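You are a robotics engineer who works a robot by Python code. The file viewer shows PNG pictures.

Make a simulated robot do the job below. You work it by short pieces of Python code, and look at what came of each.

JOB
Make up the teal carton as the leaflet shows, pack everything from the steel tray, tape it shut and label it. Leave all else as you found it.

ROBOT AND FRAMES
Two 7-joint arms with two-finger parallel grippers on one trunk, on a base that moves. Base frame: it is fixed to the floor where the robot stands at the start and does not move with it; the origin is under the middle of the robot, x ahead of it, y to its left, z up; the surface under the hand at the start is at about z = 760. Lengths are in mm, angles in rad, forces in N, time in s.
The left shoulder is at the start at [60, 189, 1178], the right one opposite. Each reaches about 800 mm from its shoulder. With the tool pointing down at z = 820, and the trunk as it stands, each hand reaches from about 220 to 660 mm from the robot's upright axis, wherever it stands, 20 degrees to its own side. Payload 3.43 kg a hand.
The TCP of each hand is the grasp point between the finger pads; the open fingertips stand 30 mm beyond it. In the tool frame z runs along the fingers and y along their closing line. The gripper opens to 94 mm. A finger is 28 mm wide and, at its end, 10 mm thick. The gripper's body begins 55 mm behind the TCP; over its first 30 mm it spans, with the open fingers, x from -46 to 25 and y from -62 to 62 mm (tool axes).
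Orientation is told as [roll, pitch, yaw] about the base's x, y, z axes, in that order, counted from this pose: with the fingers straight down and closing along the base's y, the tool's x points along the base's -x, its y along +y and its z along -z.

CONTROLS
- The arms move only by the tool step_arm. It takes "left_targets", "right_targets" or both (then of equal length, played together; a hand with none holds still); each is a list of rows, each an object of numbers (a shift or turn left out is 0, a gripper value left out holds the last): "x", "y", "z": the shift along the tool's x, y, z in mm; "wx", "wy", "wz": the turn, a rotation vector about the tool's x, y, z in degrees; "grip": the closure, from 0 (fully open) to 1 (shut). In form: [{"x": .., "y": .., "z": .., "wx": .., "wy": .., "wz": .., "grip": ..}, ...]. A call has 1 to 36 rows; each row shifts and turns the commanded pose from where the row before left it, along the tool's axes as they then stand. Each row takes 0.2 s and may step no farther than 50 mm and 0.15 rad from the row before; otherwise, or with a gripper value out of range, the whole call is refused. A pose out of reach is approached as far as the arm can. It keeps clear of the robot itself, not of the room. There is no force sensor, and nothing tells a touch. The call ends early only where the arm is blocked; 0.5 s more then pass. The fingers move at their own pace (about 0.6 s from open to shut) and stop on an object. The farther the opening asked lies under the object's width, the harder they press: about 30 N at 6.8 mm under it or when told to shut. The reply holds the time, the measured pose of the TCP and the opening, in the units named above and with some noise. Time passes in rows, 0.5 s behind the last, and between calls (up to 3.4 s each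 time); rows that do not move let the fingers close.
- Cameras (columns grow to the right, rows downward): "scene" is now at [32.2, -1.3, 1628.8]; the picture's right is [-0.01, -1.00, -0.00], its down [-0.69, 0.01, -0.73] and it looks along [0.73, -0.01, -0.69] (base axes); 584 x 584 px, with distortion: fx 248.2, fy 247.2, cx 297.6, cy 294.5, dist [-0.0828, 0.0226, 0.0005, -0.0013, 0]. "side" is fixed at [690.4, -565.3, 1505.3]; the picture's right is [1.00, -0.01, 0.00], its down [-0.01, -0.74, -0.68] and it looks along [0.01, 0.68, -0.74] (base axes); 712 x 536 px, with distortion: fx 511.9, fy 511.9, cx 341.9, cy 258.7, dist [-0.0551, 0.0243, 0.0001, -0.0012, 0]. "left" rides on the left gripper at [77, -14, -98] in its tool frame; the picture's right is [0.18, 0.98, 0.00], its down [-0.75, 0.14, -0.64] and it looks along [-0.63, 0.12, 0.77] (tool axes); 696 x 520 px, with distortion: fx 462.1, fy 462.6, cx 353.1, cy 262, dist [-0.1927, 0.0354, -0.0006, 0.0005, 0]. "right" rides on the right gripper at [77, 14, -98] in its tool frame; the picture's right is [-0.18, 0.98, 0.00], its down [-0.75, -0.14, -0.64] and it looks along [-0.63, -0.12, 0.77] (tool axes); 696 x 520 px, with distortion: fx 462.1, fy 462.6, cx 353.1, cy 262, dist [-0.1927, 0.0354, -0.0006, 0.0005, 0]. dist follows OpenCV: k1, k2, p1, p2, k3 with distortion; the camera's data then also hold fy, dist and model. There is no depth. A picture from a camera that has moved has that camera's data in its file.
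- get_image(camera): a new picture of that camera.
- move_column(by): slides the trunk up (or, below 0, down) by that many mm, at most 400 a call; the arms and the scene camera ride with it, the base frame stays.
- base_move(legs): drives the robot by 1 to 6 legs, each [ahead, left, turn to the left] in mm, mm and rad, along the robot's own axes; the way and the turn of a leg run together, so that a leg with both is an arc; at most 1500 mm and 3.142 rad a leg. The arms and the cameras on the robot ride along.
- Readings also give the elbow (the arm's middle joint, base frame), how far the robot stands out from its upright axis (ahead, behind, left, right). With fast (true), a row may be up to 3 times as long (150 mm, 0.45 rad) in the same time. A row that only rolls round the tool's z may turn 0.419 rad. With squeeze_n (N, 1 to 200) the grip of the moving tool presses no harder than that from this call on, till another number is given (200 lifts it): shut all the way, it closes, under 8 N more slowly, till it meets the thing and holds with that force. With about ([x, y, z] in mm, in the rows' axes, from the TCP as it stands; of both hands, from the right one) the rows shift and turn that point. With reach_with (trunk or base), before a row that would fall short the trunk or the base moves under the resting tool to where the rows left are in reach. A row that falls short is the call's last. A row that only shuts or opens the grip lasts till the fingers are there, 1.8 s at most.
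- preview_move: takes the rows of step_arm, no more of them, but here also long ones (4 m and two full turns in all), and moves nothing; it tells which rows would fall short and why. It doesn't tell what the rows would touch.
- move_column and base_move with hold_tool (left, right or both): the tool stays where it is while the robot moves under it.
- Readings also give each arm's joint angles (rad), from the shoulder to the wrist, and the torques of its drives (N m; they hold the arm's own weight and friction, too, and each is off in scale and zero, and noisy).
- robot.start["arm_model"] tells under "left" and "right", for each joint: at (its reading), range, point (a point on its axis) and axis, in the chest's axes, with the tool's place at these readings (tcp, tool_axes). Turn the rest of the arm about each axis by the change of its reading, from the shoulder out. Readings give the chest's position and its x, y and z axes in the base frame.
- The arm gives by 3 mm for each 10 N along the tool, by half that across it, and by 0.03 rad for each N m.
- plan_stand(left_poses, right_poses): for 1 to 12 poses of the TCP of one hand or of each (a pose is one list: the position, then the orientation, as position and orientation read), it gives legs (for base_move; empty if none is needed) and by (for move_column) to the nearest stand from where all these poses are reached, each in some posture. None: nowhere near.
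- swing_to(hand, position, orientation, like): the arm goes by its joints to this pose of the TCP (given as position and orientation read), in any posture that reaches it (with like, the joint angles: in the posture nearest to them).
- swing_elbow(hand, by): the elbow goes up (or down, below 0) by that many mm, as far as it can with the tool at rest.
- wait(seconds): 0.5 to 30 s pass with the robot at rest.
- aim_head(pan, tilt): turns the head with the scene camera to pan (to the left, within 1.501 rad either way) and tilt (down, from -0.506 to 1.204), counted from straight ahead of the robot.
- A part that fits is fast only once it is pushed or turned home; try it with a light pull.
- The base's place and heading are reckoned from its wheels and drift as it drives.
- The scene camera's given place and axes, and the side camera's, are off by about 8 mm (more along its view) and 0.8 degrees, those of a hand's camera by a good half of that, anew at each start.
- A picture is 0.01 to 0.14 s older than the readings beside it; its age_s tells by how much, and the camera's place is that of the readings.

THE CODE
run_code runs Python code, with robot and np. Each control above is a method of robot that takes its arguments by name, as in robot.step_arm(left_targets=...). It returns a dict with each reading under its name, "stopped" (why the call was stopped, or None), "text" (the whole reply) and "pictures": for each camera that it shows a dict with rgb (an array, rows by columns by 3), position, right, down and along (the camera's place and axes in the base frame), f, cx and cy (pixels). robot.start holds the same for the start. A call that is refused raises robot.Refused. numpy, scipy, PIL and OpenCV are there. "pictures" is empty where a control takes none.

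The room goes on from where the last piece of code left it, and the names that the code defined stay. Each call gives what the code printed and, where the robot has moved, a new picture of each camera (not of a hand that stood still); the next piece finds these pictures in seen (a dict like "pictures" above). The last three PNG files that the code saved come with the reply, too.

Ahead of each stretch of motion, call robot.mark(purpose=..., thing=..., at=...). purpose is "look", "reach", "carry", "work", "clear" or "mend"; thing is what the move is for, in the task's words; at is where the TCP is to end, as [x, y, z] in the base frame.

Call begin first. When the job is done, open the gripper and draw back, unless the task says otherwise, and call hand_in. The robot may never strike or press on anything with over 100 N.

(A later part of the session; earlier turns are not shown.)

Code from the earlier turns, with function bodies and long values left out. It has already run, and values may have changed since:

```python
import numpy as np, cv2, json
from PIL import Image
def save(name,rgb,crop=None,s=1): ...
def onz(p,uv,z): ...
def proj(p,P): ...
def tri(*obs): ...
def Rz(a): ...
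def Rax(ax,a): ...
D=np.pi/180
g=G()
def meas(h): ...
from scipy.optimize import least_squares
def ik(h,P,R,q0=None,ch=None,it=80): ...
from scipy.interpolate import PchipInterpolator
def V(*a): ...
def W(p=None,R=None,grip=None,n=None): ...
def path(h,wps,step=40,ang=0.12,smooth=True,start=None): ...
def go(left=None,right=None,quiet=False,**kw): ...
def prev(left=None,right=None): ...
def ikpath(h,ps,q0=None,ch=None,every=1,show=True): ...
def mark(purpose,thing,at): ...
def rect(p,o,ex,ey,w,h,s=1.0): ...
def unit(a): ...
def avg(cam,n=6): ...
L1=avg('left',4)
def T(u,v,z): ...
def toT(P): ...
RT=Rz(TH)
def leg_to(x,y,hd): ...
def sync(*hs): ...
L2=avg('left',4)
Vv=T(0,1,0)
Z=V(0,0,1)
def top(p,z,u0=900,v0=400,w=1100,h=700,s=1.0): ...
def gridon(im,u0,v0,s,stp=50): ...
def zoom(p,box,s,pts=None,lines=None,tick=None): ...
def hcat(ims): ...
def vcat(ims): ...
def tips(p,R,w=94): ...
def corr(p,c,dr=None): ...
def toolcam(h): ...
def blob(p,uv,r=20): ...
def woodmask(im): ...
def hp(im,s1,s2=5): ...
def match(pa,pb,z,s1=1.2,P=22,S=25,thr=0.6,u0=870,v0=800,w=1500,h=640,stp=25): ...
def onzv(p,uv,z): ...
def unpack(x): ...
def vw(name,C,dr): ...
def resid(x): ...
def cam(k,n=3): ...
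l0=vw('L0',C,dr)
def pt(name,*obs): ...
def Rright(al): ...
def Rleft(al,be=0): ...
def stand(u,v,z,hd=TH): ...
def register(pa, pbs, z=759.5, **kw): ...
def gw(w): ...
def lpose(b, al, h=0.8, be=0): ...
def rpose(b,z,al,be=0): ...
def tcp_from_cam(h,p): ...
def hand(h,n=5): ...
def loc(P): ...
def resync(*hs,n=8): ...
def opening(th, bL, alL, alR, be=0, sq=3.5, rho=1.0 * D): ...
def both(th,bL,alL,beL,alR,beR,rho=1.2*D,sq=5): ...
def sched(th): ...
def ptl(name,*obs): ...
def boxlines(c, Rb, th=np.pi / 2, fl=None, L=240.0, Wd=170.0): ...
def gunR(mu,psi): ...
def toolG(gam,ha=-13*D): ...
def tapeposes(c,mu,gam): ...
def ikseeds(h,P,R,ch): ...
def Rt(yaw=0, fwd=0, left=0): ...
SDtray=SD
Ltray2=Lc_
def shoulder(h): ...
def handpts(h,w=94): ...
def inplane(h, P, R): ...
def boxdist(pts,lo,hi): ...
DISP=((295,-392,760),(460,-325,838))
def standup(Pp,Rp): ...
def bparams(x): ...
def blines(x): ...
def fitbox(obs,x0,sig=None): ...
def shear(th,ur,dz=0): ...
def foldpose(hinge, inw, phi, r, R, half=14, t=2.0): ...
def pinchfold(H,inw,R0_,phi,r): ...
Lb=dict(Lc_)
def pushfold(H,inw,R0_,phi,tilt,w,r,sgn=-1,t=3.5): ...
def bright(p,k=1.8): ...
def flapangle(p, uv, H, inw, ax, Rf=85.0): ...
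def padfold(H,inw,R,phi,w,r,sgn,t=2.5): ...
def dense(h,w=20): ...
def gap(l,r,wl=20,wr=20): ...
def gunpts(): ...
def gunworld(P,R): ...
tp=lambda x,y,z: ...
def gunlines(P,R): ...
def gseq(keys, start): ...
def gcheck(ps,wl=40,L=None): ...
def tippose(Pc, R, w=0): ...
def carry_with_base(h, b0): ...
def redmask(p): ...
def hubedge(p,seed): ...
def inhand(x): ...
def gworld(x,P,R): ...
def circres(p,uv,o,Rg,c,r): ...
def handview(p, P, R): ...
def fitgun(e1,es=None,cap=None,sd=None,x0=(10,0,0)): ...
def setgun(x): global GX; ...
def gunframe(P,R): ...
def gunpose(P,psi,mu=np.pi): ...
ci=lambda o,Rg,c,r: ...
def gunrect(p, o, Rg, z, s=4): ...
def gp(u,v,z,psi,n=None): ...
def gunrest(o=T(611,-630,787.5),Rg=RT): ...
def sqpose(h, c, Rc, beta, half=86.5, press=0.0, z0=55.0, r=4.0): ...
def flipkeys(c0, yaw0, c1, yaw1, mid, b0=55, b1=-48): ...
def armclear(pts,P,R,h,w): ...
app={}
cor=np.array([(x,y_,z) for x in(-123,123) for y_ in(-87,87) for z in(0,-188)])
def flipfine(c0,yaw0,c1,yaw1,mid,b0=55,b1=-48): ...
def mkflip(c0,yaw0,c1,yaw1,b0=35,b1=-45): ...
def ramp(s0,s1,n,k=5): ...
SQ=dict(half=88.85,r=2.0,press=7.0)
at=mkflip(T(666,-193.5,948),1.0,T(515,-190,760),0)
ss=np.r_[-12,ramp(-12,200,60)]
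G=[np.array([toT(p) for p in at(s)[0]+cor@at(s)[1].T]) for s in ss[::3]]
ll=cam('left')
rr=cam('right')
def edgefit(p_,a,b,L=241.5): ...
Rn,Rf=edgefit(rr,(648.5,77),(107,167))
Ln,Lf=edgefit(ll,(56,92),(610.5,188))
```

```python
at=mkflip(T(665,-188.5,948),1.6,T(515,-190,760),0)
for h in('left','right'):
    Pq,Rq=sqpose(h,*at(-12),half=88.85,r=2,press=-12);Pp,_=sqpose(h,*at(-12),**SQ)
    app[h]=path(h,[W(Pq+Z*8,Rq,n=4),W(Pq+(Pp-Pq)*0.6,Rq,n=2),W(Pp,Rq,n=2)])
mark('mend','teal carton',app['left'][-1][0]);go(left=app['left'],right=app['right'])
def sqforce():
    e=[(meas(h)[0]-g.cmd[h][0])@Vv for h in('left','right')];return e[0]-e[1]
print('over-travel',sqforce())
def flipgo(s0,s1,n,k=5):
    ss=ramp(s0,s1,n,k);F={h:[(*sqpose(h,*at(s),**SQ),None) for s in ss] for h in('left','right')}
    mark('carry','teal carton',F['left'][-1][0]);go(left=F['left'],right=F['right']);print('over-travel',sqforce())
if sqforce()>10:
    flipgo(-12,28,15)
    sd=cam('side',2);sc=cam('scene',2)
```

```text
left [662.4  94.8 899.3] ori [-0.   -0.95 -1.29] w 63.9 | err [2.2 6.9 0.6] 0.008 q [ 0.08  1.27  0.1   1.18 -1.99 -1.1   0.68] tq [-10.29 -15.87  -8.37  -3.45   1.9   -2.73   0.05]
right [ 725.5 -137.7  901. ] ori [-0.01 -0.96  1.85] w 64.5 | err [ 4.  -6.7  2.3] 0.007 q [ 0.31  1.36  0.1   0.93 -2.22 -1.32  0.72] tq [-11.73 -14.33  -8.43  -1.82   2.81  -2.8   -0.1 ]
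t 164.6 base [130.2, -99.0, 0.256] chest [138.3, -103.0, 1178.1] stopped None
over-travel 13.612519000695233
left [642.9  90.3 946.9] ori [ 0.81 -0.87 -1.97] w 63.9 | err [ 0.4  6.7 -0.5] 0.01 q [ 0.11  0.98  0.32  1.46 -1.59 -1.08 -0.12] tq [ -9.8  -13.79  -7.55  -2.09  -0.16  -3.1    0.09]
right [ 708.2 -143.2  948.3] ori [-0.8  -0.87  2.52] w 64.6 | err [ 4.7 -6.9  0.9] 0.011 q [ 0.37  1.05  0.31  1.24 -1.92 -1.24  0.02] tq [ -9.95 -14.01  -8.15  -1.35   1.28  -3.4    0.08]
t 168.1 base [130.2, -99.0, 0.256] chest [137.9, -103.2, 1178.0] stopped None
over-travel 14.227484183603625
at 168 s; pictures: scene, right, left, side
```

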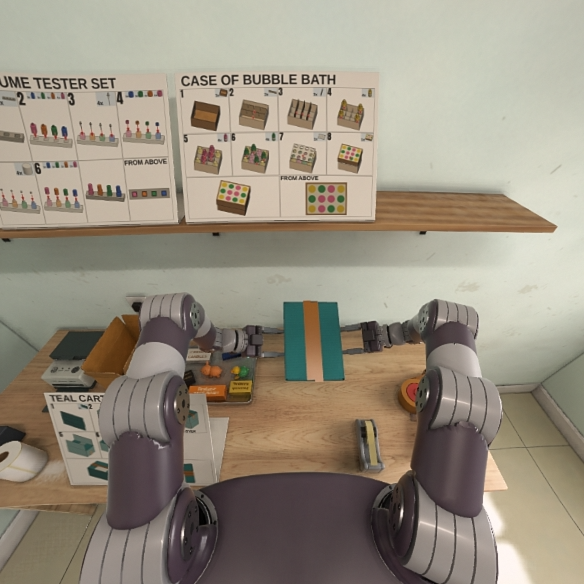

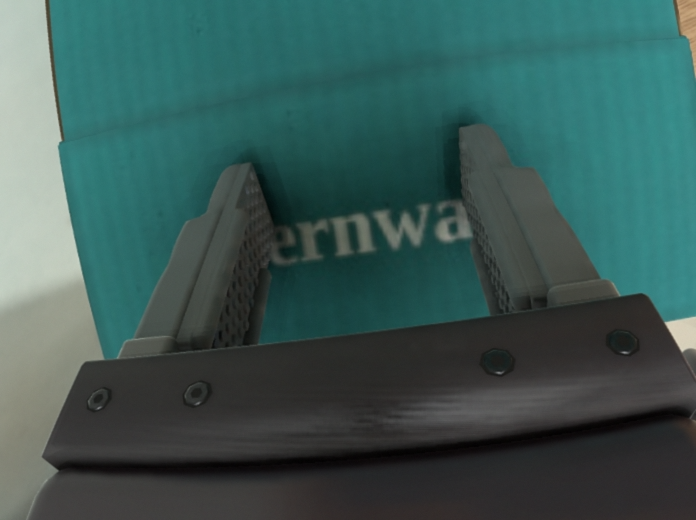

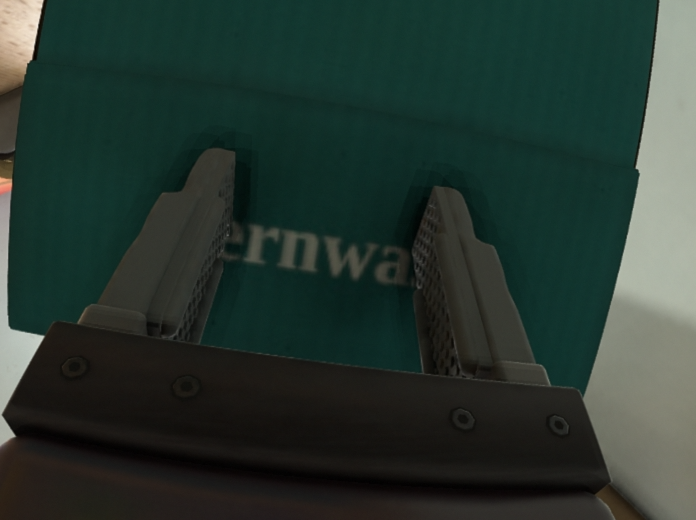

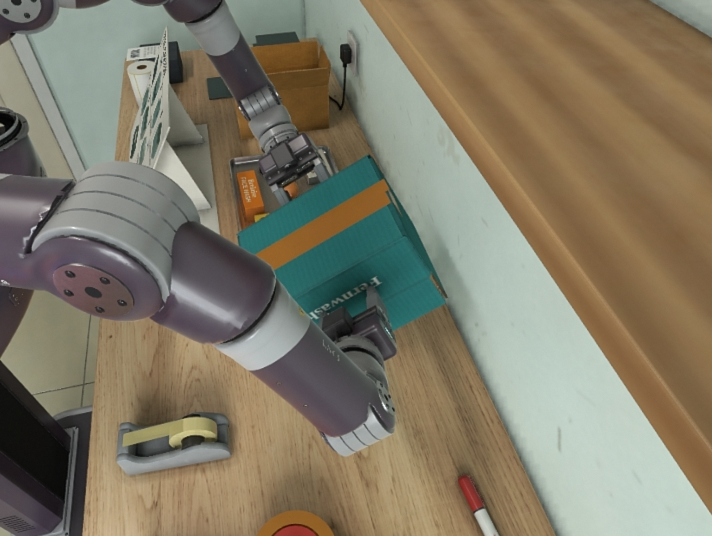

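```python
flipgo(28,112,30)
```

```text
left [573.   71.3 917.7] ori [ 1.52  0.38 -3.02] w 63.9 | err [1.4 7.  0.3] 0.01 q [ 0.17  1.28  0.39  1.1  -1.85 -1.63 -1.61] tq [ -7.18 -14.76  -6.68  -1.63   0.66  -0.69   0.05]
right [ 633.1 -162.5  918.5] ori [-1.51  0.39 -2.75] w 64.6 | err [ 4.4 -7.7  1.1] 0.012 q [ 0.43  1.36  0.37  0.89 -2.08 -1.78 -1.51] tq [ -7.69 -13.08  -7.35  -1.11   0.97  -1.68  -0.09]
t 174.4 base [130.2, -99.0, 0.256] chest [137.4, -103.4, 1173.5] stopped None
over-travel 14.979057572164479
at 174 s; pictures: scene, right, left, side
```

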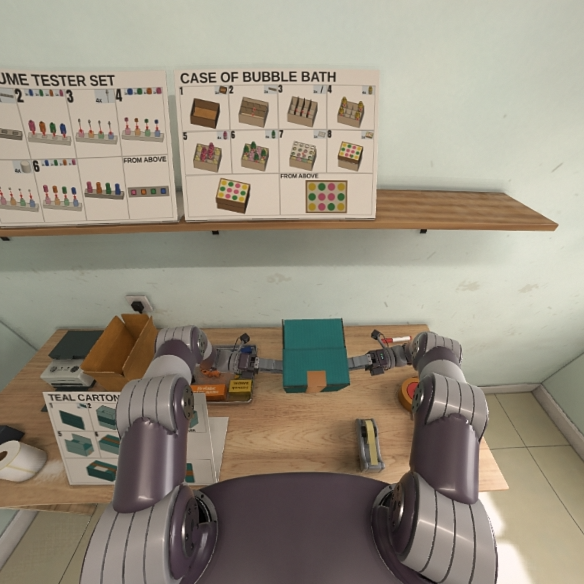

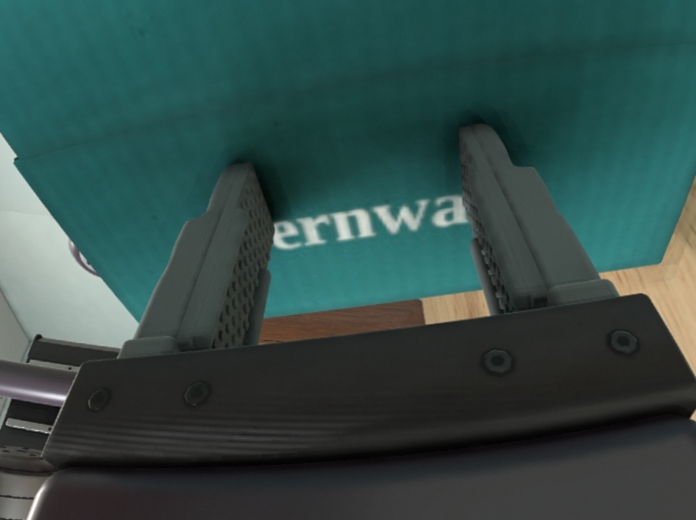

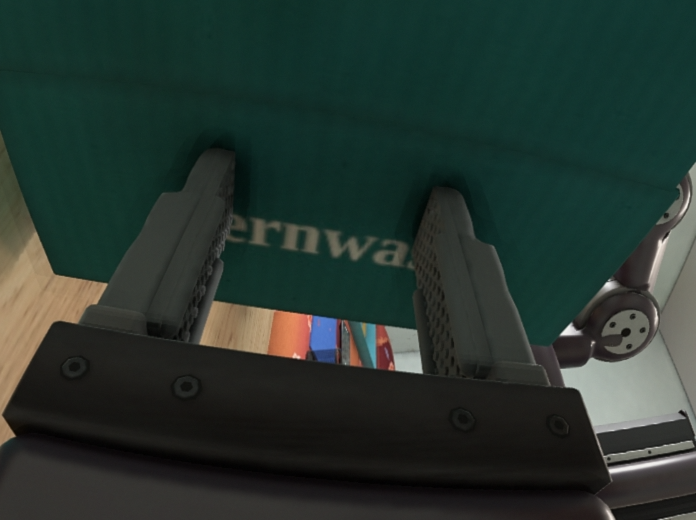

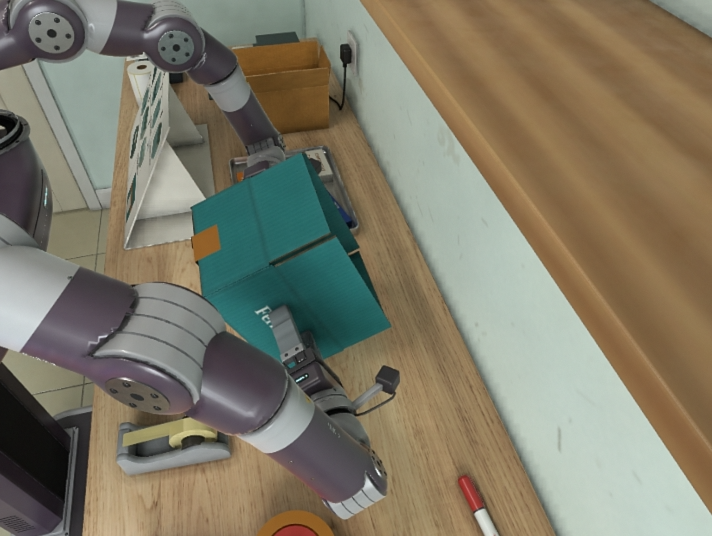

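```python
sd=cam('side',6);sc=cam('scene',6)
c,Rc,b_=at(112)
# far end wall in the carton frame: x=+122; picture right = -y, down = -z
im=rect(sd,c+Rc@V(122,100,10),-Rc[:,1],-Rc[:,2],200,210,4).copy()
im2=rect(sc,c+Rc@V(122,100,10),-Rc[:,1],-Rc[:,2],200,210,4).copy()
for k in range(0,201,20):
    for i in(im,im2): cv2.line(i,(0,(k+10)*4),(15,(k+10)*4),(255,0,255),1);cv2.putText(i,str(k),(18,(k+10)*4+4),0,0.45,(255,0,255),1)
save('a.png',hcat([im,im2]))
names=['L1','L2','L3','L4','Lc_','Lb','l0','R2','R3','Ltray','Ltray2','Ltray3']
ims=[cv2.resize(globals()[n]['rgb'],(348,260)) for n in names]
save('b.png',np.vstack([np.hstack(ims[i:i+4]) for i in(0,4,8)]))
```

```text
at 174 s; pictures: a.png, b.png
```

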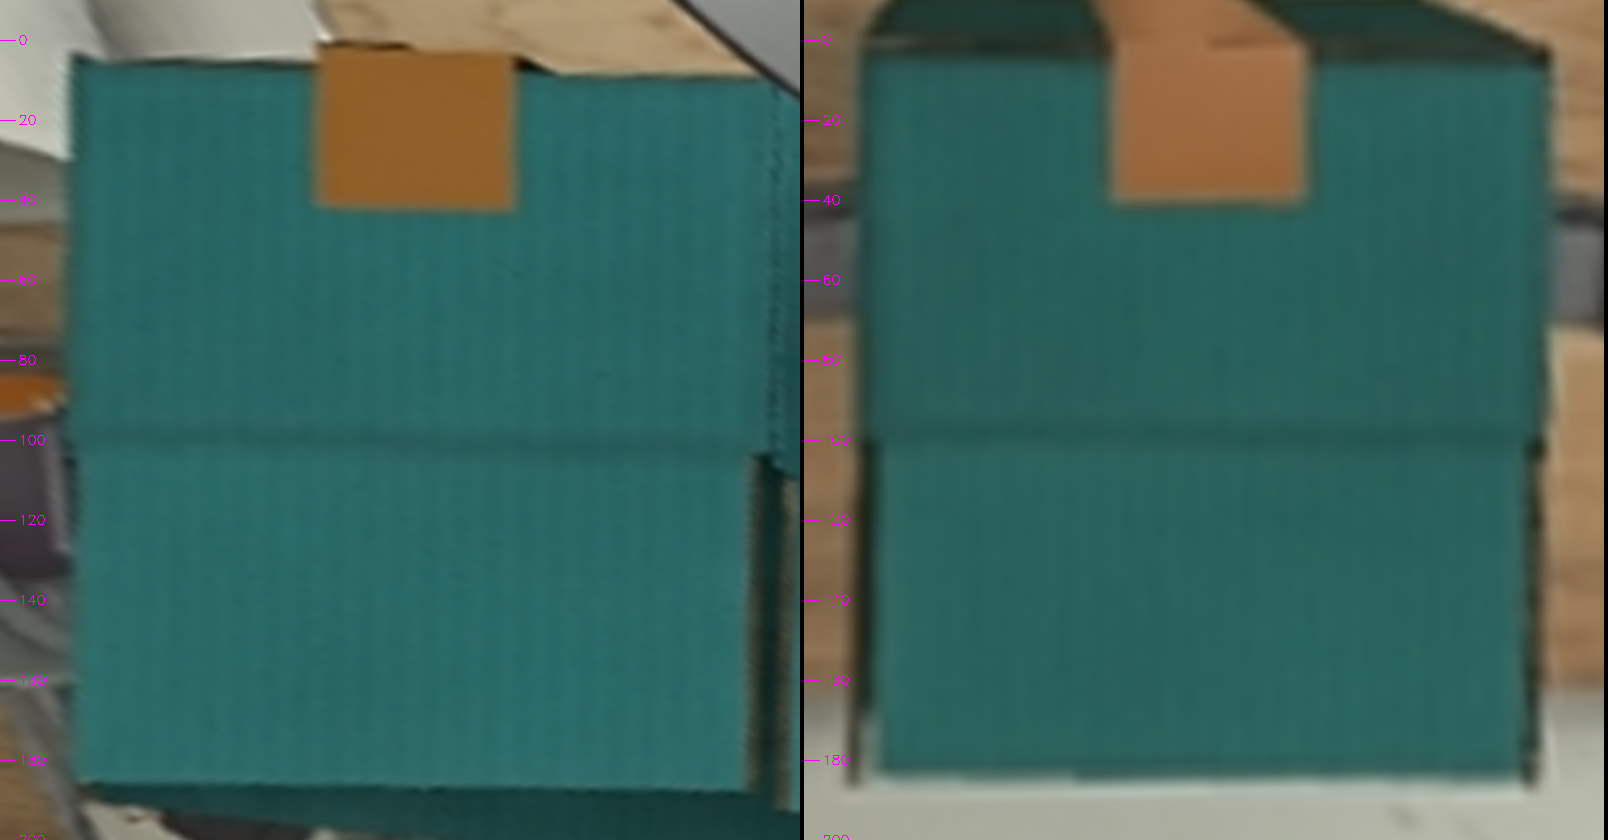

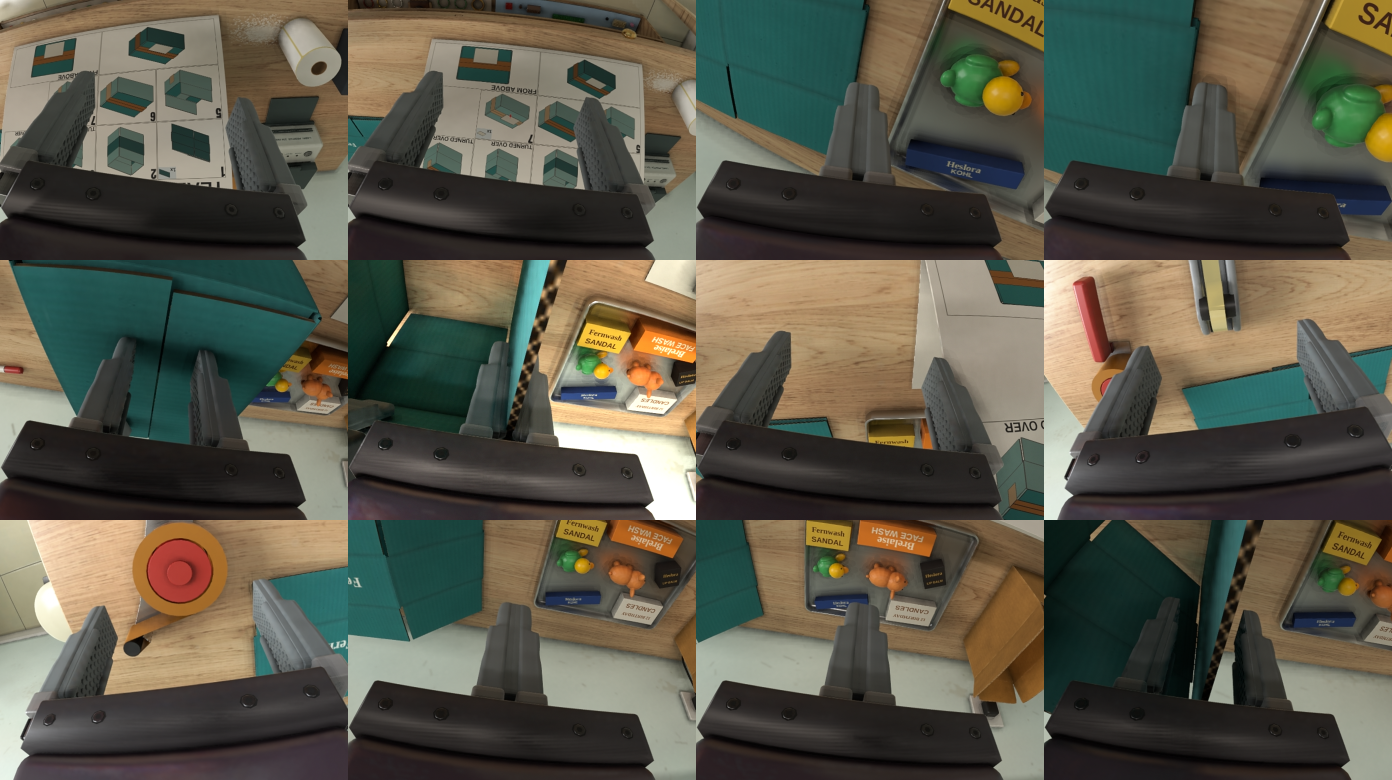

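```python
f=lambda p,box,s:np.array(Image.fromarray(p['rgb']).crop(box).resize((int((box[2]-box[0])*s),int((box[3]-box[1])*s)),Image.LANCZOS))[::-1,::-1]
save('a.png',hcat([f(L1,(245,45,385,140),5),f(L1,(190,150,320,245),5)]))
save('b.png',hcat([f(l0,(590,330,696,520),4.5),f(L2,(420,100,550,300),4.3),f(L2,(255,170,380,270),5)]))
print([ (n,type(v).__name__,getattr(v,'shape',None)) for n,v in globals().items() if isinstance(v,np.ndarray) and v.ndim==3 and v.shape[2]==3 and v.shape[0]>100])
```

```text
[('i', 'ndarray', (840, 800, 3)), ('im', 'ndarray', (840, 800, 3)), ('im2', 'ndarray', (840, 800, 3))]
at 174 s; pictures: a.png, b.png
```

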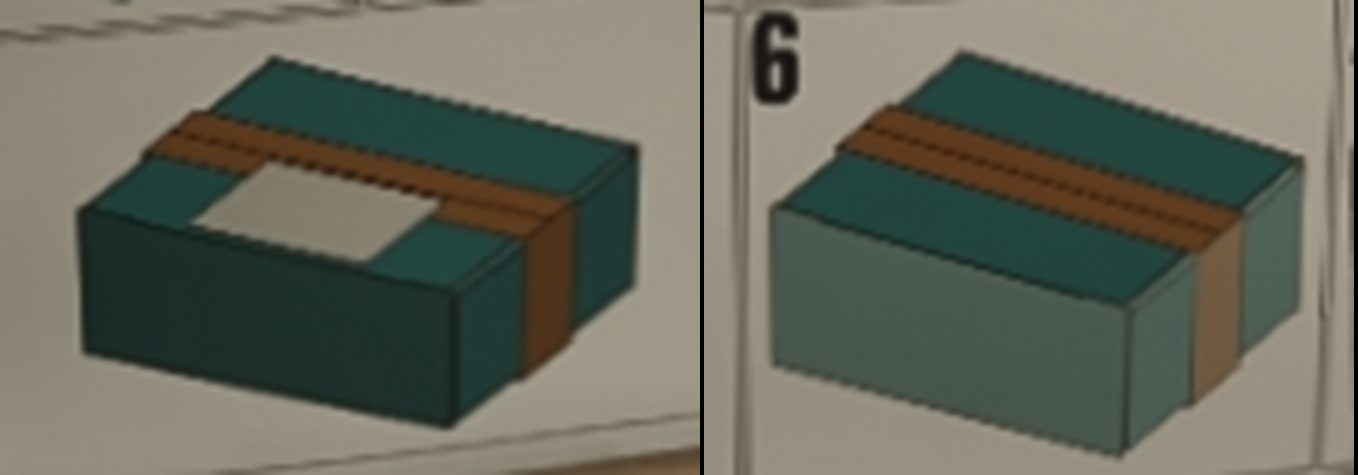

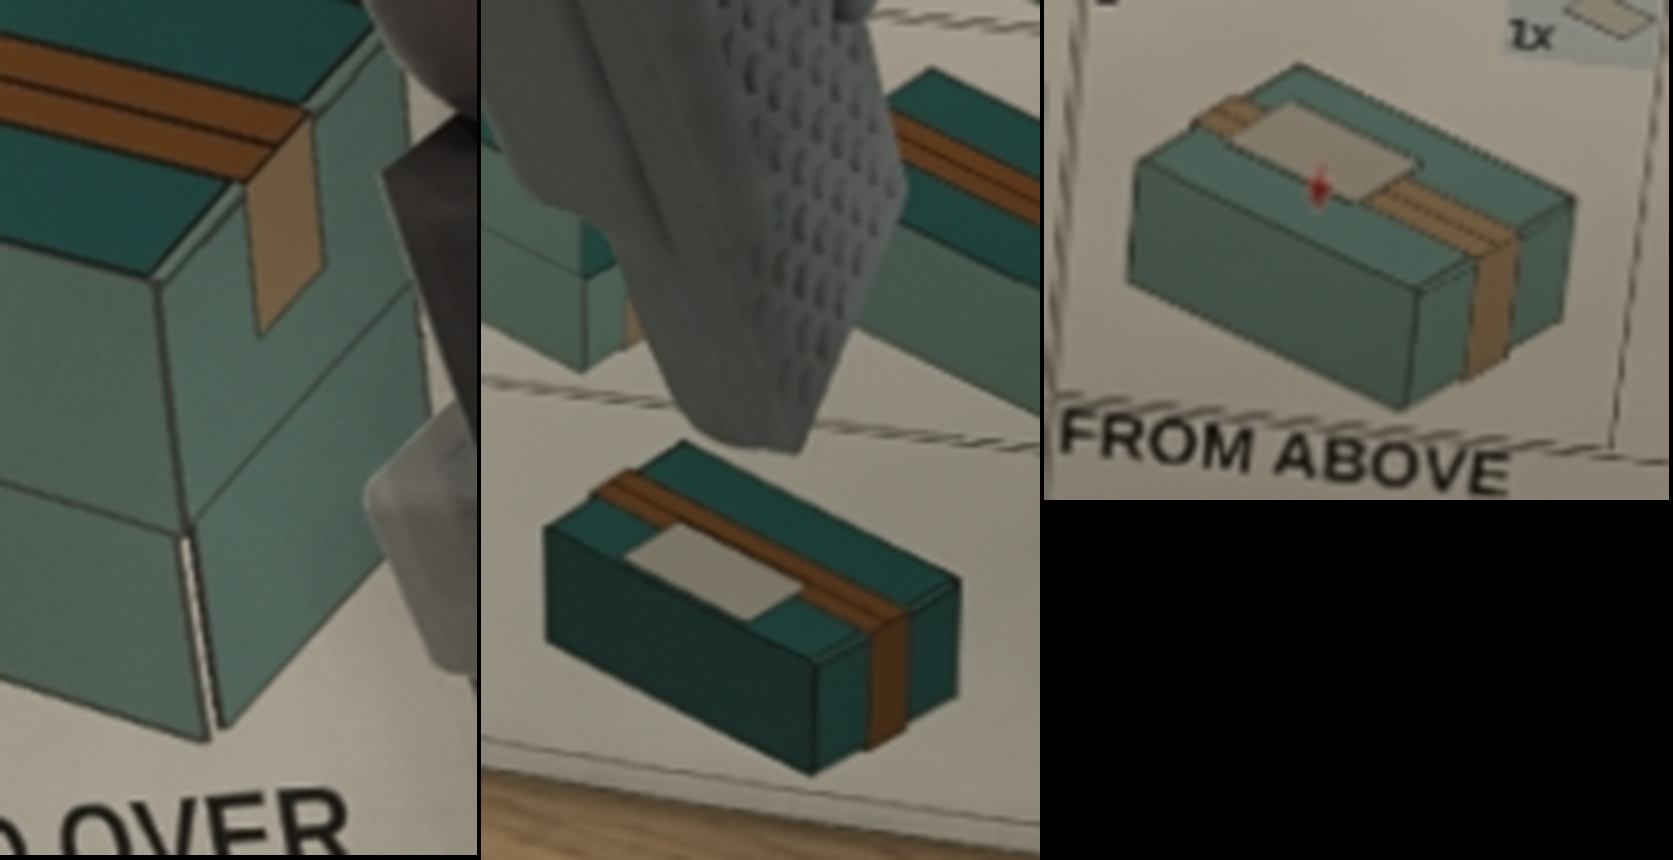

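```python
flipgo(112,200.5,32)
```

```text
left [518.5  56.3 852.7] ori [-0.    0.78  1.82] w 63.8 | err [-0.   6.9 -0.4] 0.011 q [ 0.04  0.76  0.8   1.41 -1.78 -0.8  -2.9 ] tq [ -8.48 -12.04  -6.64  -1.39   0.82  -4.25   0.04]
right [ 579.3 -174.6  853.9] ori [-0.    0.77 -1.32] w 64.5 | err [ 6.4 -6.4  0.8] 0.016 q [ 0.37  0.73  0.91  1.21 -2.17 -0.91 -2.79] tq [-8.75 -9.11 -4.76  1.09  1.63 -4.39  0.  ]
t 181.1 base [130.2, -99.0, 0.256] chest [137.6, -103.6, 1178.8] stopped None
over-travel 14.483308669750445
at 181 s; pictures: scene, right, left, side
```

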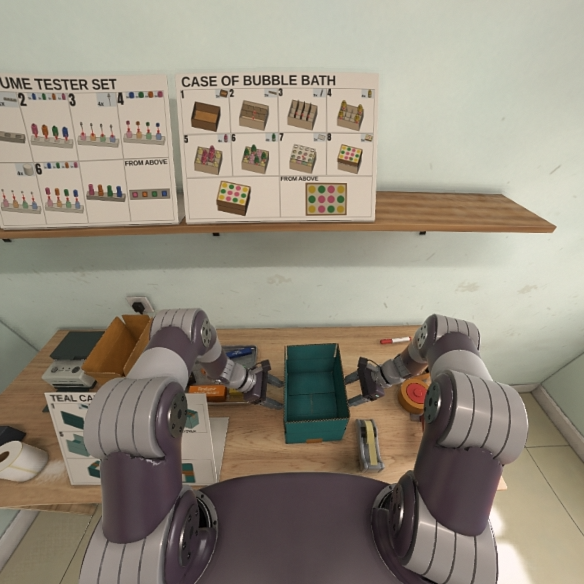

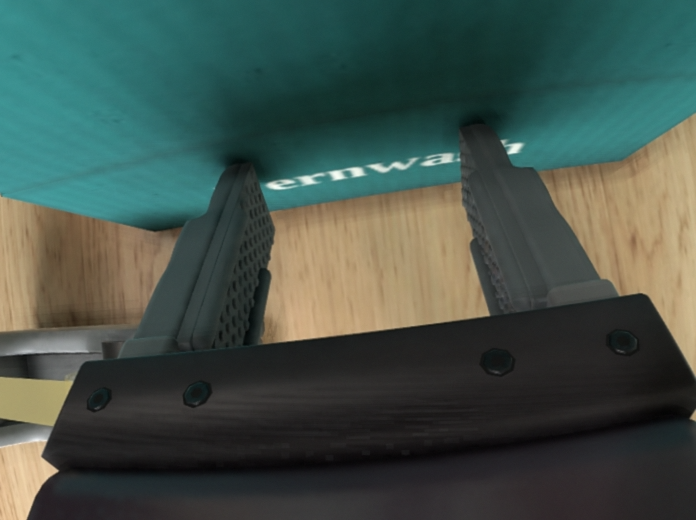

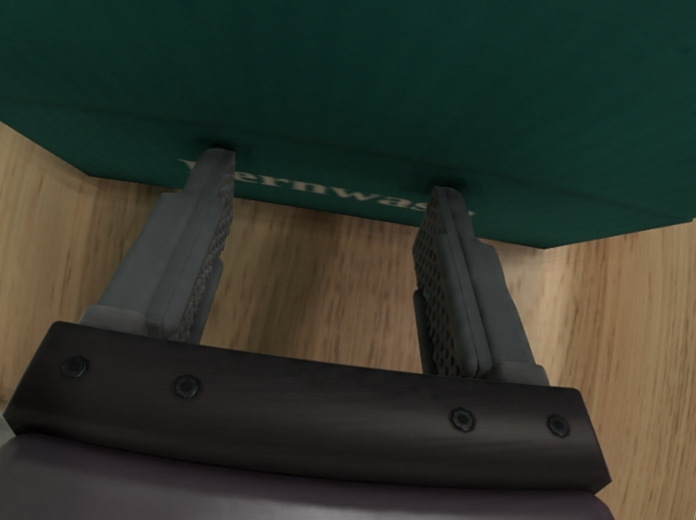

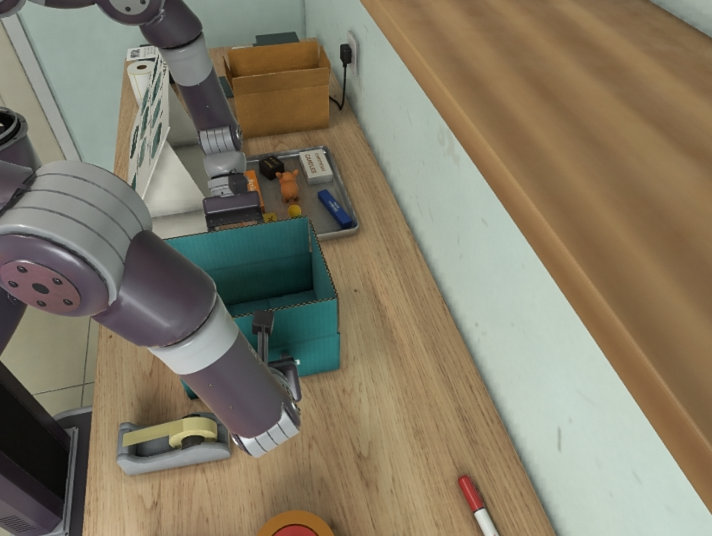

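```python
sd=cam('side',8);SDp=sd
save('a.png',zoom(Ltray2,(220,0,600,250),3.6))
save('b.png',zoom(SDtray,(225,138,365,245),9))
save('c.png',zoom(Lb,(400,70,696,330),4))
for n in('Ltray','Ltray2','Ltray3','Lb','L3','SCtray','SCtray2'): print(n,toT(globals()[n]['position']).round())
```

```text
Ltray [ 456.  -51. 1169.]
Ltray2 [ 410.  113. 1168.]
Ltray3 [ 492. -134. 1082.]
Lb [ 385.  -97. 1079.]
L3 [581.  20. 954.]
SCtray [ 178. -232. 1606.]
SCtray2 [ 132.  -69. 1606.]
at 181 s; pictures: a.png, b.png, c.png
```

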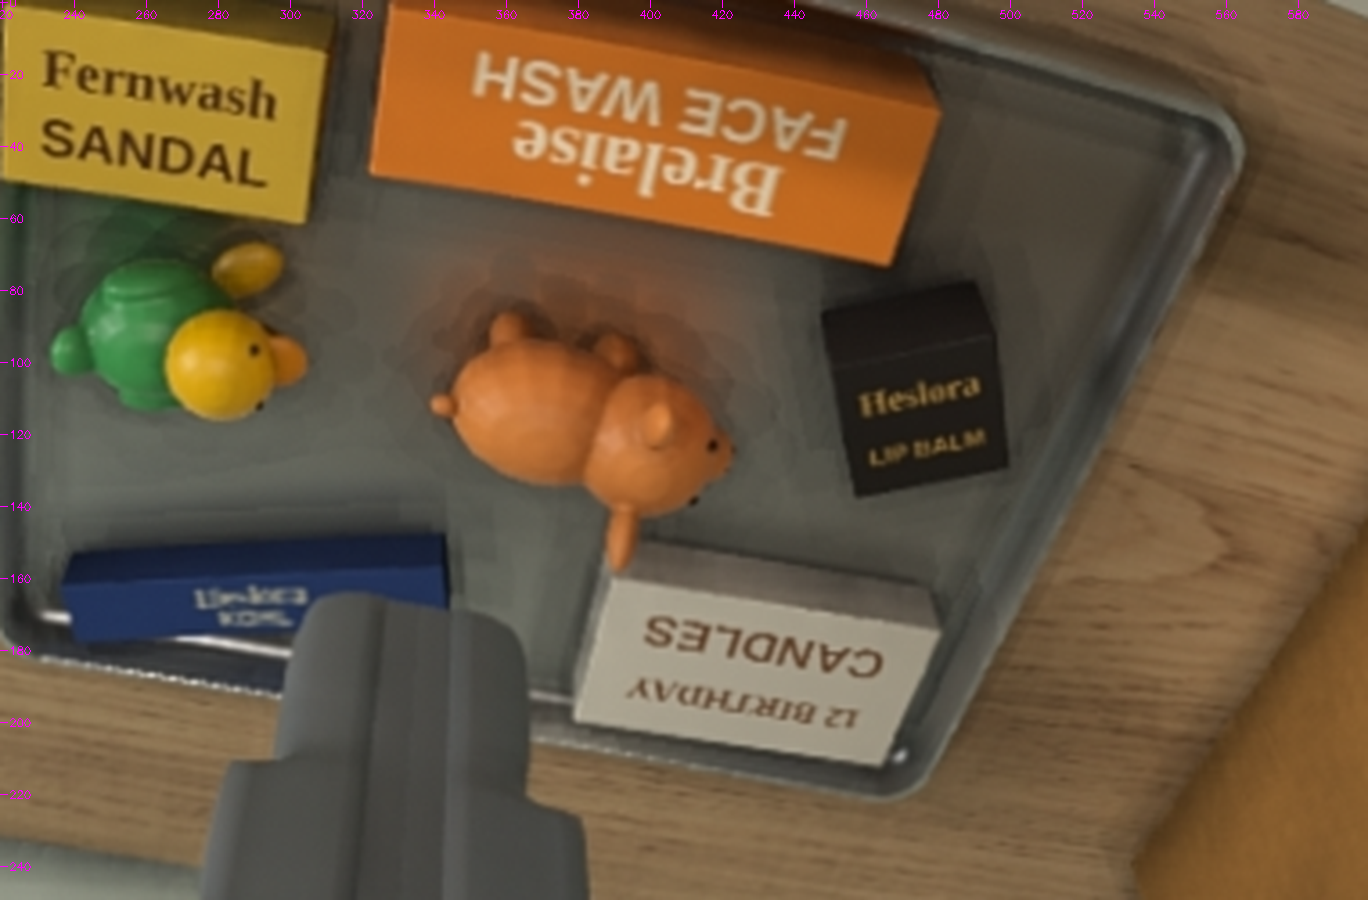

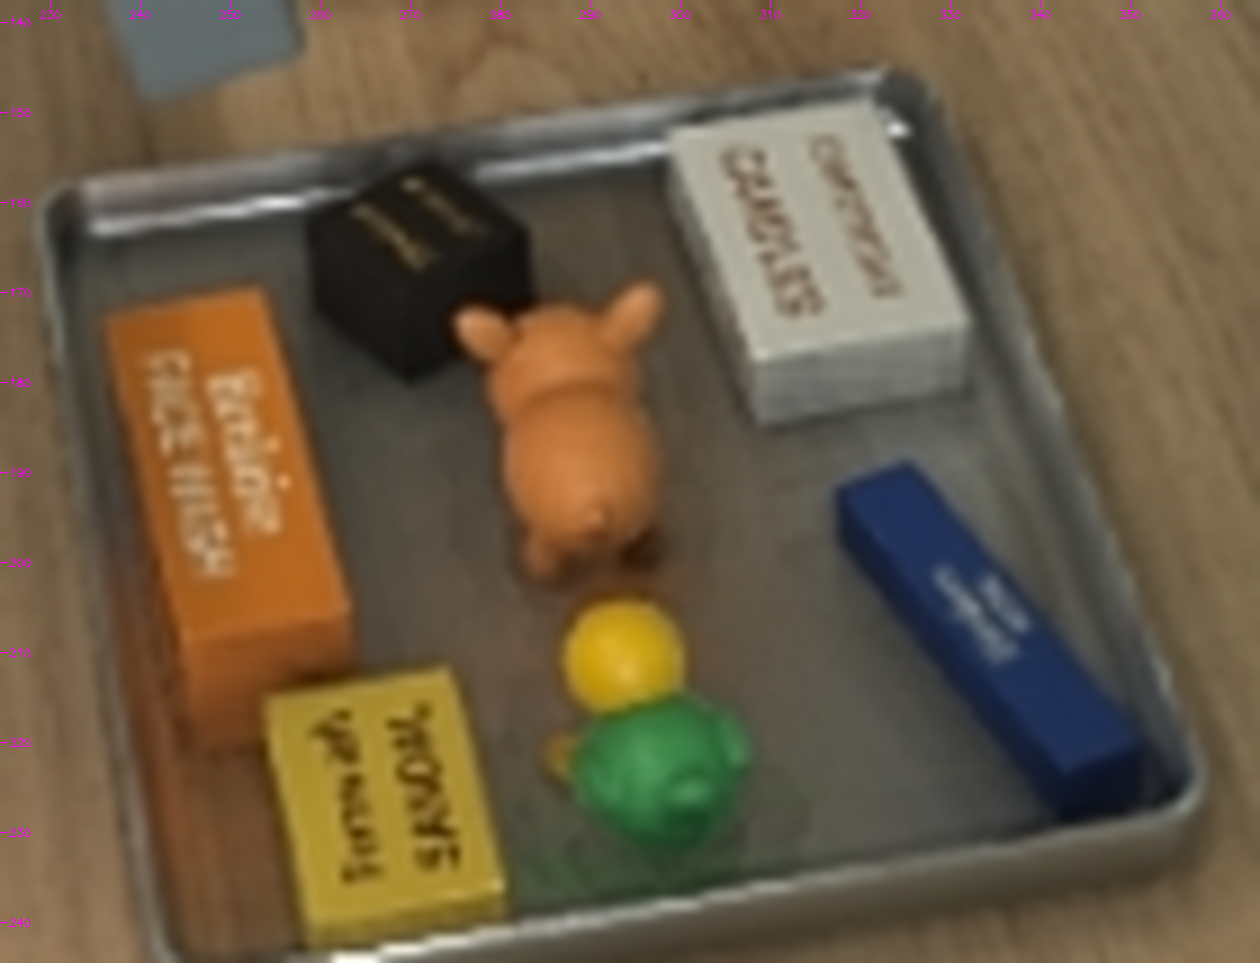

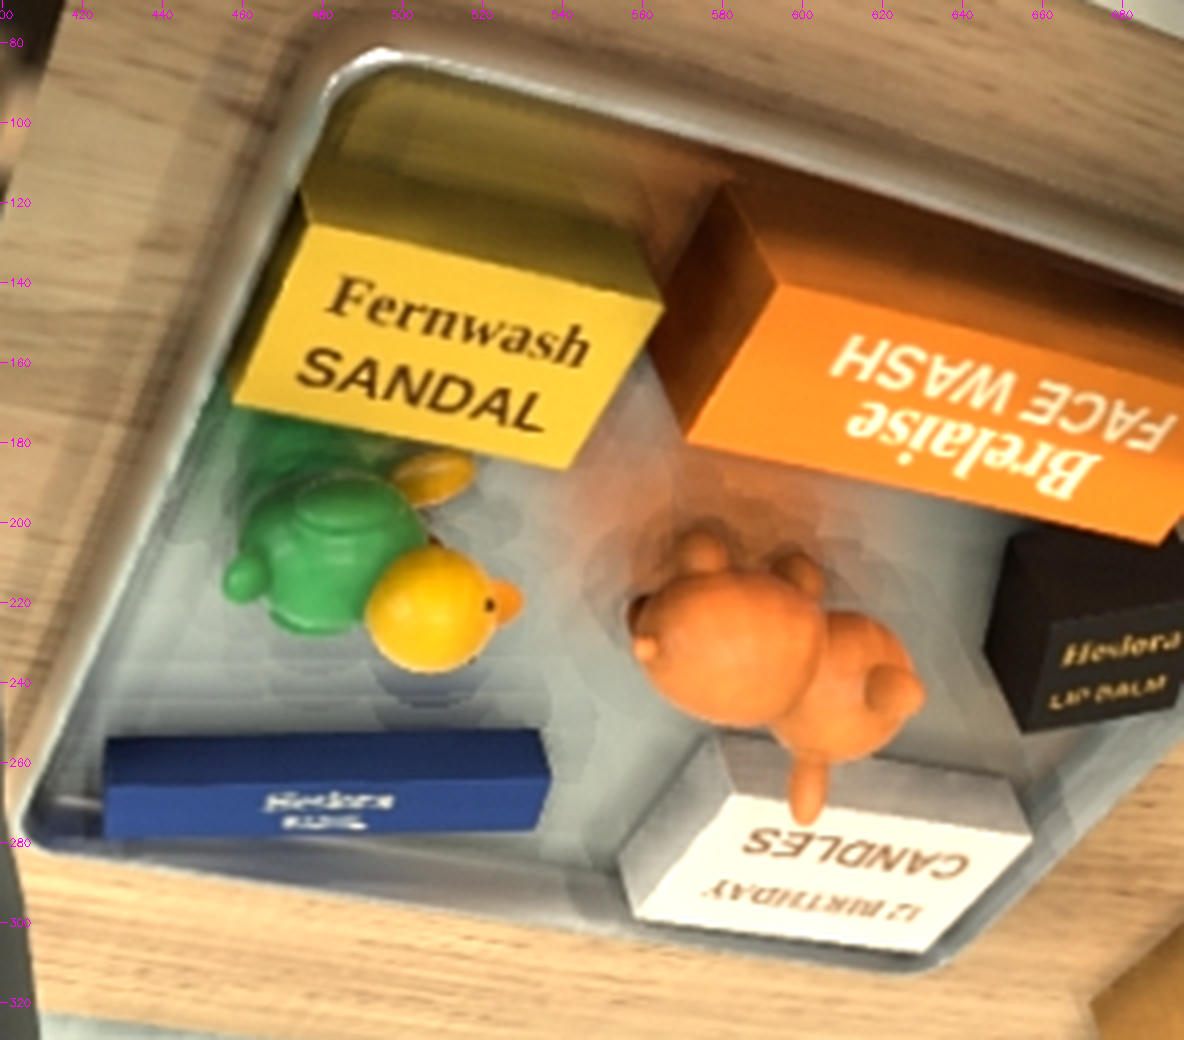

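```python
A_=lambda X,Y:(Ltray2,(220+X/3.6-.5,Y/3.6-.5));B_=lambda X,Y:(SDtray,(225+X/9-.5,138+Y/9-.5));C_=lambda X,Y:(Lb,(400+X/4-.5,70+Y/4-.5))
SG={'NR':(-1,-1),'NL':(-1,1),'FL':(1,1),'FR':(1,-1)}
OBS={'soap':[('NL',A_(333,50)),('FL',A_(305,223)),('NR',C_(310,222)),('NL',C_(663,305)),('FL',C_(566,468)),('FR',C_(233,402)),('NL',B_(265,698)),('FL',B_(448,668)),('FR',B_(505,893)),('NR',B_(310,928))],
'wash':[('FR',A_(370,173)),('FL',A_(890,266)),('NL',A_(942,108)),('NR',C_(778,280)),('FR',C_(686,440)),('FL',C_(1160,543)),('NL',B_(104,322)),('FL',B_(262,288)),('FR',B_(350,605)),('NR',B_(183,637))],
'candles':[('NR',A_(612,577)),('NL',A_(940,628)),('FL',A_(885,765)),('FR',A_(574,717)),('NR',C_(735,793)),('NL',C_(1032,838)),('FL',C_(925,952)),('FR',C_(635,915)),('NL',B_(668,132)),('FL',B_(868,103)),('FR',B_(968,322)),('NR',B_(755,355))],
'kohl':[('NR',A_(62,587)),('FR',A_(74,641)),('NL',A_(448,567)),('NR',C_(103,782)),('FR',C_(106,838)),('NL',C_(551,772)),('FL',C_(538,828)),('NL',B_(836,488)),('FL',B_(908,462)),('FR',B_(1140,745)),('NR',B_(1065,772))],
'balm':[('NR',A_(835,375)),('NL',A_(993,335)),('FL',A_(1008,467)),('FR',A_(856,496)),('NR',C_(1053,622)),('FR',C_(1025,731)),('NL',B_(305,225)),('FL',B_(425,160)),('FR',B_(530,228)),('NR',B_(408,295))]}
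def bc(x,k,z=None): s=SG[k];return T(x[0],x[1],x[5] if z is None else z)+RT@Rz(x[2]*D)@V(s[0]*x[3]/2,s[1]*x[4]/2,0)
X0={'soap':(575,70,0,50,80,790),'wash':(555,190,0,45,130,800),'candles':(720,260,0,60,95,785),'kohl':(735,105,15,22,110,782),'balm':(620,280,25,40,40,795)}
IT={}
for n,ob in OBS.items():
    s=least_squares(lambda x:np.concatenate([proj(p_,bc(x,k))[0]-uv for k,(p_,uv) in ob]),X0[n]);IT[n]=s.x;print(n,s.x.round(1),np.abs(s.fun).max().round(1))
pt('duck head',A_(221,365),B_(625,658),C_(432,609));pt('duck body',A_(155,335),B_(657,770),C_(335,552));pt('duck tail',A_(70,350),B_(688,795),C_(243,580));pt('beak',A_(305,360),C_(520,603));pt('foot',A_(248,268),B_(560,762),C_(432,478))
pt('rab body',A_(533,410),B_(582,470),C_(732,645));pt('rab head',A_(652,447),B_(565,375),C_(842,688));pt('rab tail',A_(442,405),B_(595,518),C_(647,648))
pt('ear near',A_(658,425),B_(465,320),C_(910,692));pt('ear far',A_(620,562),B_(648,292),C_(806,818));pt('nose',A_(733,452),A_(733,452)) if False else None
pt('tray NL',A_(1240,140),B_(45,205));pt('tray FL',A_(915,795),B_(910,72),C_(925,968));pt('tray FR',B_(1205,790),C_(22,838))
print('wash bottom',toT(tri(C_(728,182),B_(195,752))[0]).round(1))
```

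```text
soap [576.9  54.1   0.4  43.4  75.  787.4] 1.5
wash [555.5 166.6   2.2  39.7 124.4 797.9] 0.8
candles [713.9 240.6   2.2  54.7  99.  784.8] 1.0
kohl [724.3  90.8  15.3  21.  115.3 779.3] 1.5
balm [614.7 254.9  28.6  39.3  40.6 791.8] 1.2
duck head [635.7  75.9 797. ] [0.3, 0.4, 0.6]
duck body [639.   56.4 780.4] [0.9, 0.9, 0.0]
duck tail [642.6  35.6 790.3] [0.7, 0.5, 1.0]
beak [633.2  96.6 792.1] [0.1, 0.1]
foot [620.9  76.  769.3] [2.2, 2.5, 1.9]
rab body [638.9 157.  786.2] [0.3, 0.2, 0.4]
rab head [640.8 189.  790.3] [0.1, 0.2, 0.2]
rab tail [638.8 132.6 792. ] [0.5, 0.7, 0.4]
ear near [617.9 183.5 814.8] [1.3, 0.8, 1.3]
ear far [662.1 185.  814.3] [0.4, 0.4, 0.6]
tray NL [524.6 306.2 778.4] [2.2, 2.2]
tray FL [755.1 308.4 778.7] [1.2, 1.0, 2.0]
tray FR [756.8  17.9 780.6] [1.8, 1.8]
wash bottom [536.8 102.4 765.9]
at 181 s; pictures: none, as the robot has not moved
```

```python
def Rdown(yaw_cam):
    # fingers down, camera side (tool +x) toward this bench-frame bearing (deg)
    x=T(np.cos(yaw_cam*D),np.sin(yaw_cam*D),0);z=-Z;return np.array([x,np.cross(z,x),z]).T
ITEM={'candles':dict(u=713.9,v=240.6,yaw=92.2,w=54.7,tip=768,h=22.3),
'wash':dict(u=555.5,v=166.6,yaw=92.2,w=39.7,tip=782,h=35.4),
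'soap':dict(u=576.9,v=54.1,yaw=90.4,w=43.4,tip=768,h=25),
'balm':dict(u=614.7,v=254.9,yaw=118.6,w=39.3,tip=770,h=29.3),
'kohl':dict(u=724.3,v=90.8,yaw=105.3,w=21,tip=766.5,h=17),
'rabbit':dict(u=639.3,v=161,yaw=88,w=35,tip=770,h=55),
'duck':dict(u=638.5,v=58,yaw=99,w=43,tip=768,h=47)}
PLACE={'candles':(-58,28,0),'wash':(-48,-28,0),'soap':(-58,28,0),'balm':(-55,-28,0),'kohl':(-50,28,0),'rabbit':(60,28,180),'duck':(60,-28,180)}
for bs in[(130,-66,1178),(130,-66,1100),(130,-40,1178)]:
    ch=stand(*bs);print(bs)
    for n,it in ITEM.items():
        q,e,a,pts=ik('left',T(it['u'],it['v'],it['tip']+30),Rdown(it['yaw']),[0,0.9,0.3,1.2,-1.5,-0.3,0],ch,it=300)
        x,y_,yw=PLACE[n];q2,e2,a2,p2=ik('left',T(515+x,-190+y_,805),Rdown(yw),q,ch,it=300);q3,e3,a3,p3=ik('left',T(515+x,-190+y_,1010),Rdown(yw),q2,ch,it=300)
        print(n,q.round(1),round(e,1),'|',q2.round(1),round(e2,1),'|',q3.round(1),round(e3,1))
print(toT(shoulder('left')) if True else '')
```

```text
(130, -66, 1178)
candles [ 0.3  1.5 -0.1  1.2 -2.8 -0.5  1.1] 21.7 | [-0.8  1.3 -0.2  1.9 -2.8 -0.1  0.5] 4.0 | [-0.7  0.7 -0.1  2.1 -2.8 -0.5  0.5] 16.0
wash [ 0.1  1.2 -0.2  2.  -2.8 -0.1  1.2] 2.6 | [-0.9  1.4 -0.3  1.8 -2.8 -0.3  0.6] 10.3 | [-0.8  0.9 -0.4  2.  -2.8 -0.6  0.6] 16.1
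soap [-0.2  1.3 -0.2  1.9 -2.8 -0.1  1.4] 4.1 | [-0.8  1.3 -0.2  1.9 -2.8 -0.1  0.5] 4.0 | [-0.7  0.7 -0.1  2.1 -2.8 -0.5  0.5] 16.0
balm [ 0.3  1.4 -0.4  1.8 -2.8 -0.3  1.4] 10.6 | [-0.9  1.4 -0.3  1.8 -2.8 -0.3  0.6] 9.7 | [-0.8  0.9 -0.3  2.  -2.8 -0.6  0.6] 17.7
kohl [-0.   1.4 -0.   1.2 -2.8 -0.5  1.6] 20.6 | [-0.8  1.3 -0.2  1.9 -2.8 -0.2  0.5] 4.4 | [-0.7  0.7 -0.1  2.1 -2.8 -0.5  0.5] 16.3
rabbit [ 0.1  1.3 -0.1  1.6 -2.8 -0.3  1.1] 11.1 | [-0.5  1.3 -0.1  1.5 -2.8 -0.4  3. ] 67.2 | [-0.4  0.8 -0.2  1.8 -2.8 -0.6  3. ] 73.4
duck [-0.1  1.3 -0.1  1.6 -2.8 -0.3  1.5] 11.9 | [-0.5  1.3 -0.   1.4 -2.8 -0.5  3. ] 79.8 | [-0.5  0.9 -0.1  1.7 -2.8 -0.6  3. ] 87.4
(130, -66, 1100)
candles [ 0.3  1.3 -0.1  1.4 -2.8 -0.6  1.1] 20.8 | [-0.8  1.1 -0.2  2.1 -2.8 -0.2  0.5] 6.4 | [-0.7  0.5 -0.2  2.1 -2.8 -0.7  0.5] 18.6
wash [ 0.1  1.  -0.2  2.1 -2.8 -0.2  1.2] 5.4 | [-0.8  1.2 -0.4  1.9 -2.8 -0.3  0.6] 12.1 | [-0.8  0.7 -0.4  2.  -2.8 -0.8  0.6] 17.6
soap [-0.1  1.1 -0.2  2.  -2.8 -0.2  1.4] 6.4 | [-0.8  1.1 -0.2  2.1 -2.8 -0.2  0.5] 6.4 | [-0.7  0.5 -0.2  2.1 -2.8 -0.7  0.5] 18.6
balm [ 0.3  1.1 -0.1  1.8 -2.8 -0.3  1.4] 13.2 | [-0.9  1.2 -0.3  2.  -2.8 -0.3  0.6] 12.2 | [-0.8  0.7 -0.4  2.  -2.8 -0.8  0.6] 17.6
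kohl [ 0.   1.2 -0.1  1.3 -2.8 -0.6  1.6] 20.3 | [-0.8  1.  -0.1  2.  -2.8 -0.2  0.5] 7.9 | [-0.7  0.5 -0.1  2.  -2.8 -0.7  0.5] 19.6
rabbit [ 0.1  1.1 -0.1  1.8 -2.8 -0.4  1.1] 13.7 | [-0.4  1.1 -0.1  1.7 -2.8 -0.4  3. ] 68.5 | [-0.4  0.7 -0.1  1.8 -2.8 -0.7  3. ] 79.5
duck [-0.1  1.1 -0.1  1.8 -2.8 -0.4  1.5] 13.8 | [-0.5  1.1 -0.1  1.5 -2.8 -0.5  3. ] 81.7 | [-0.5  0.7 -0.1  1.7 -2.8 -0.8  3. ] 94.1
(130, -40, 1178)
candles [ 0.2  1.4 -0.1  1.3 -2.8 -0.5  1.1] 20.9 | [-0.8  1.3 -0.2  1.9 -2.8 -0.2  0.5] 5.4 | [-0.8  0.7 -0.1  2.  -2.8 -0.5  0.5] 16.8
wash [ 0.1  1.2 -0.2  2.  -2.8 -0.1  1.2] 2.4 | [-0.9  1.4 -0.3  1.7 -2.8 -0.3  0.6] 12.3 | [-0.8  0.9 -0.3  1.9 -2.8 -0.6  0.6] 18.5
soap [-0.2  1.3 -0.2  1.9 -2.8 -0.2  1.5] 4.5 | [-0.8  1.3 -0.2  1.9 -2.8 -0.2  0.5] 5.4 | [-0.8  0.7 -0.1  2.  -2.8 -0.5  0.5] 16.8
balm [ 0.3  1.4 -0.3  1.8 -2.8 -0.3  1.5] 10.2 | [-0.9  1.3 -0.1  1.6 -2.8 -0.3  0.6] 11.6 | [-0.9  0.8 -0.1  1.8 -2.8 -0.6  0.6] 18.5
kohl [-0.   1.4 -0.   1.2 -2.8 -0.5  1.6] 20.1 | [-0.8  1.3 -0.2  1.8 -2.8 -0.2  0.5] 5.8 | [-0.8  0.7 -0.1  2.  -2.8 -0.5  0.5] 17.2
rabbit [ 0.1  1.3 -0.1  1.6 -2.8 -0.3  1.2] 11.5 | [-0.5  1.3 -0.1  1.5 -2.8 -0.4  3. ] 73.4 | [-0.5  0.8 -0.1  1.8 -2.8 -0.6  3. ] 80.3
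duck [-0.2  1.4 -0.3  1.7 -2.8 -0.3  1.6] 12.1 | [-0.6  1.3 -0.   1.3 -2.8 -0.5  3. ] 85.6 | [-0.5  0.9 -0.1  1.6 -2.8 -0.7  3. ] 93.8
[ 165.48   55.51 1178.77]
at 181 s; pictures: none, as the robot has not moved
```

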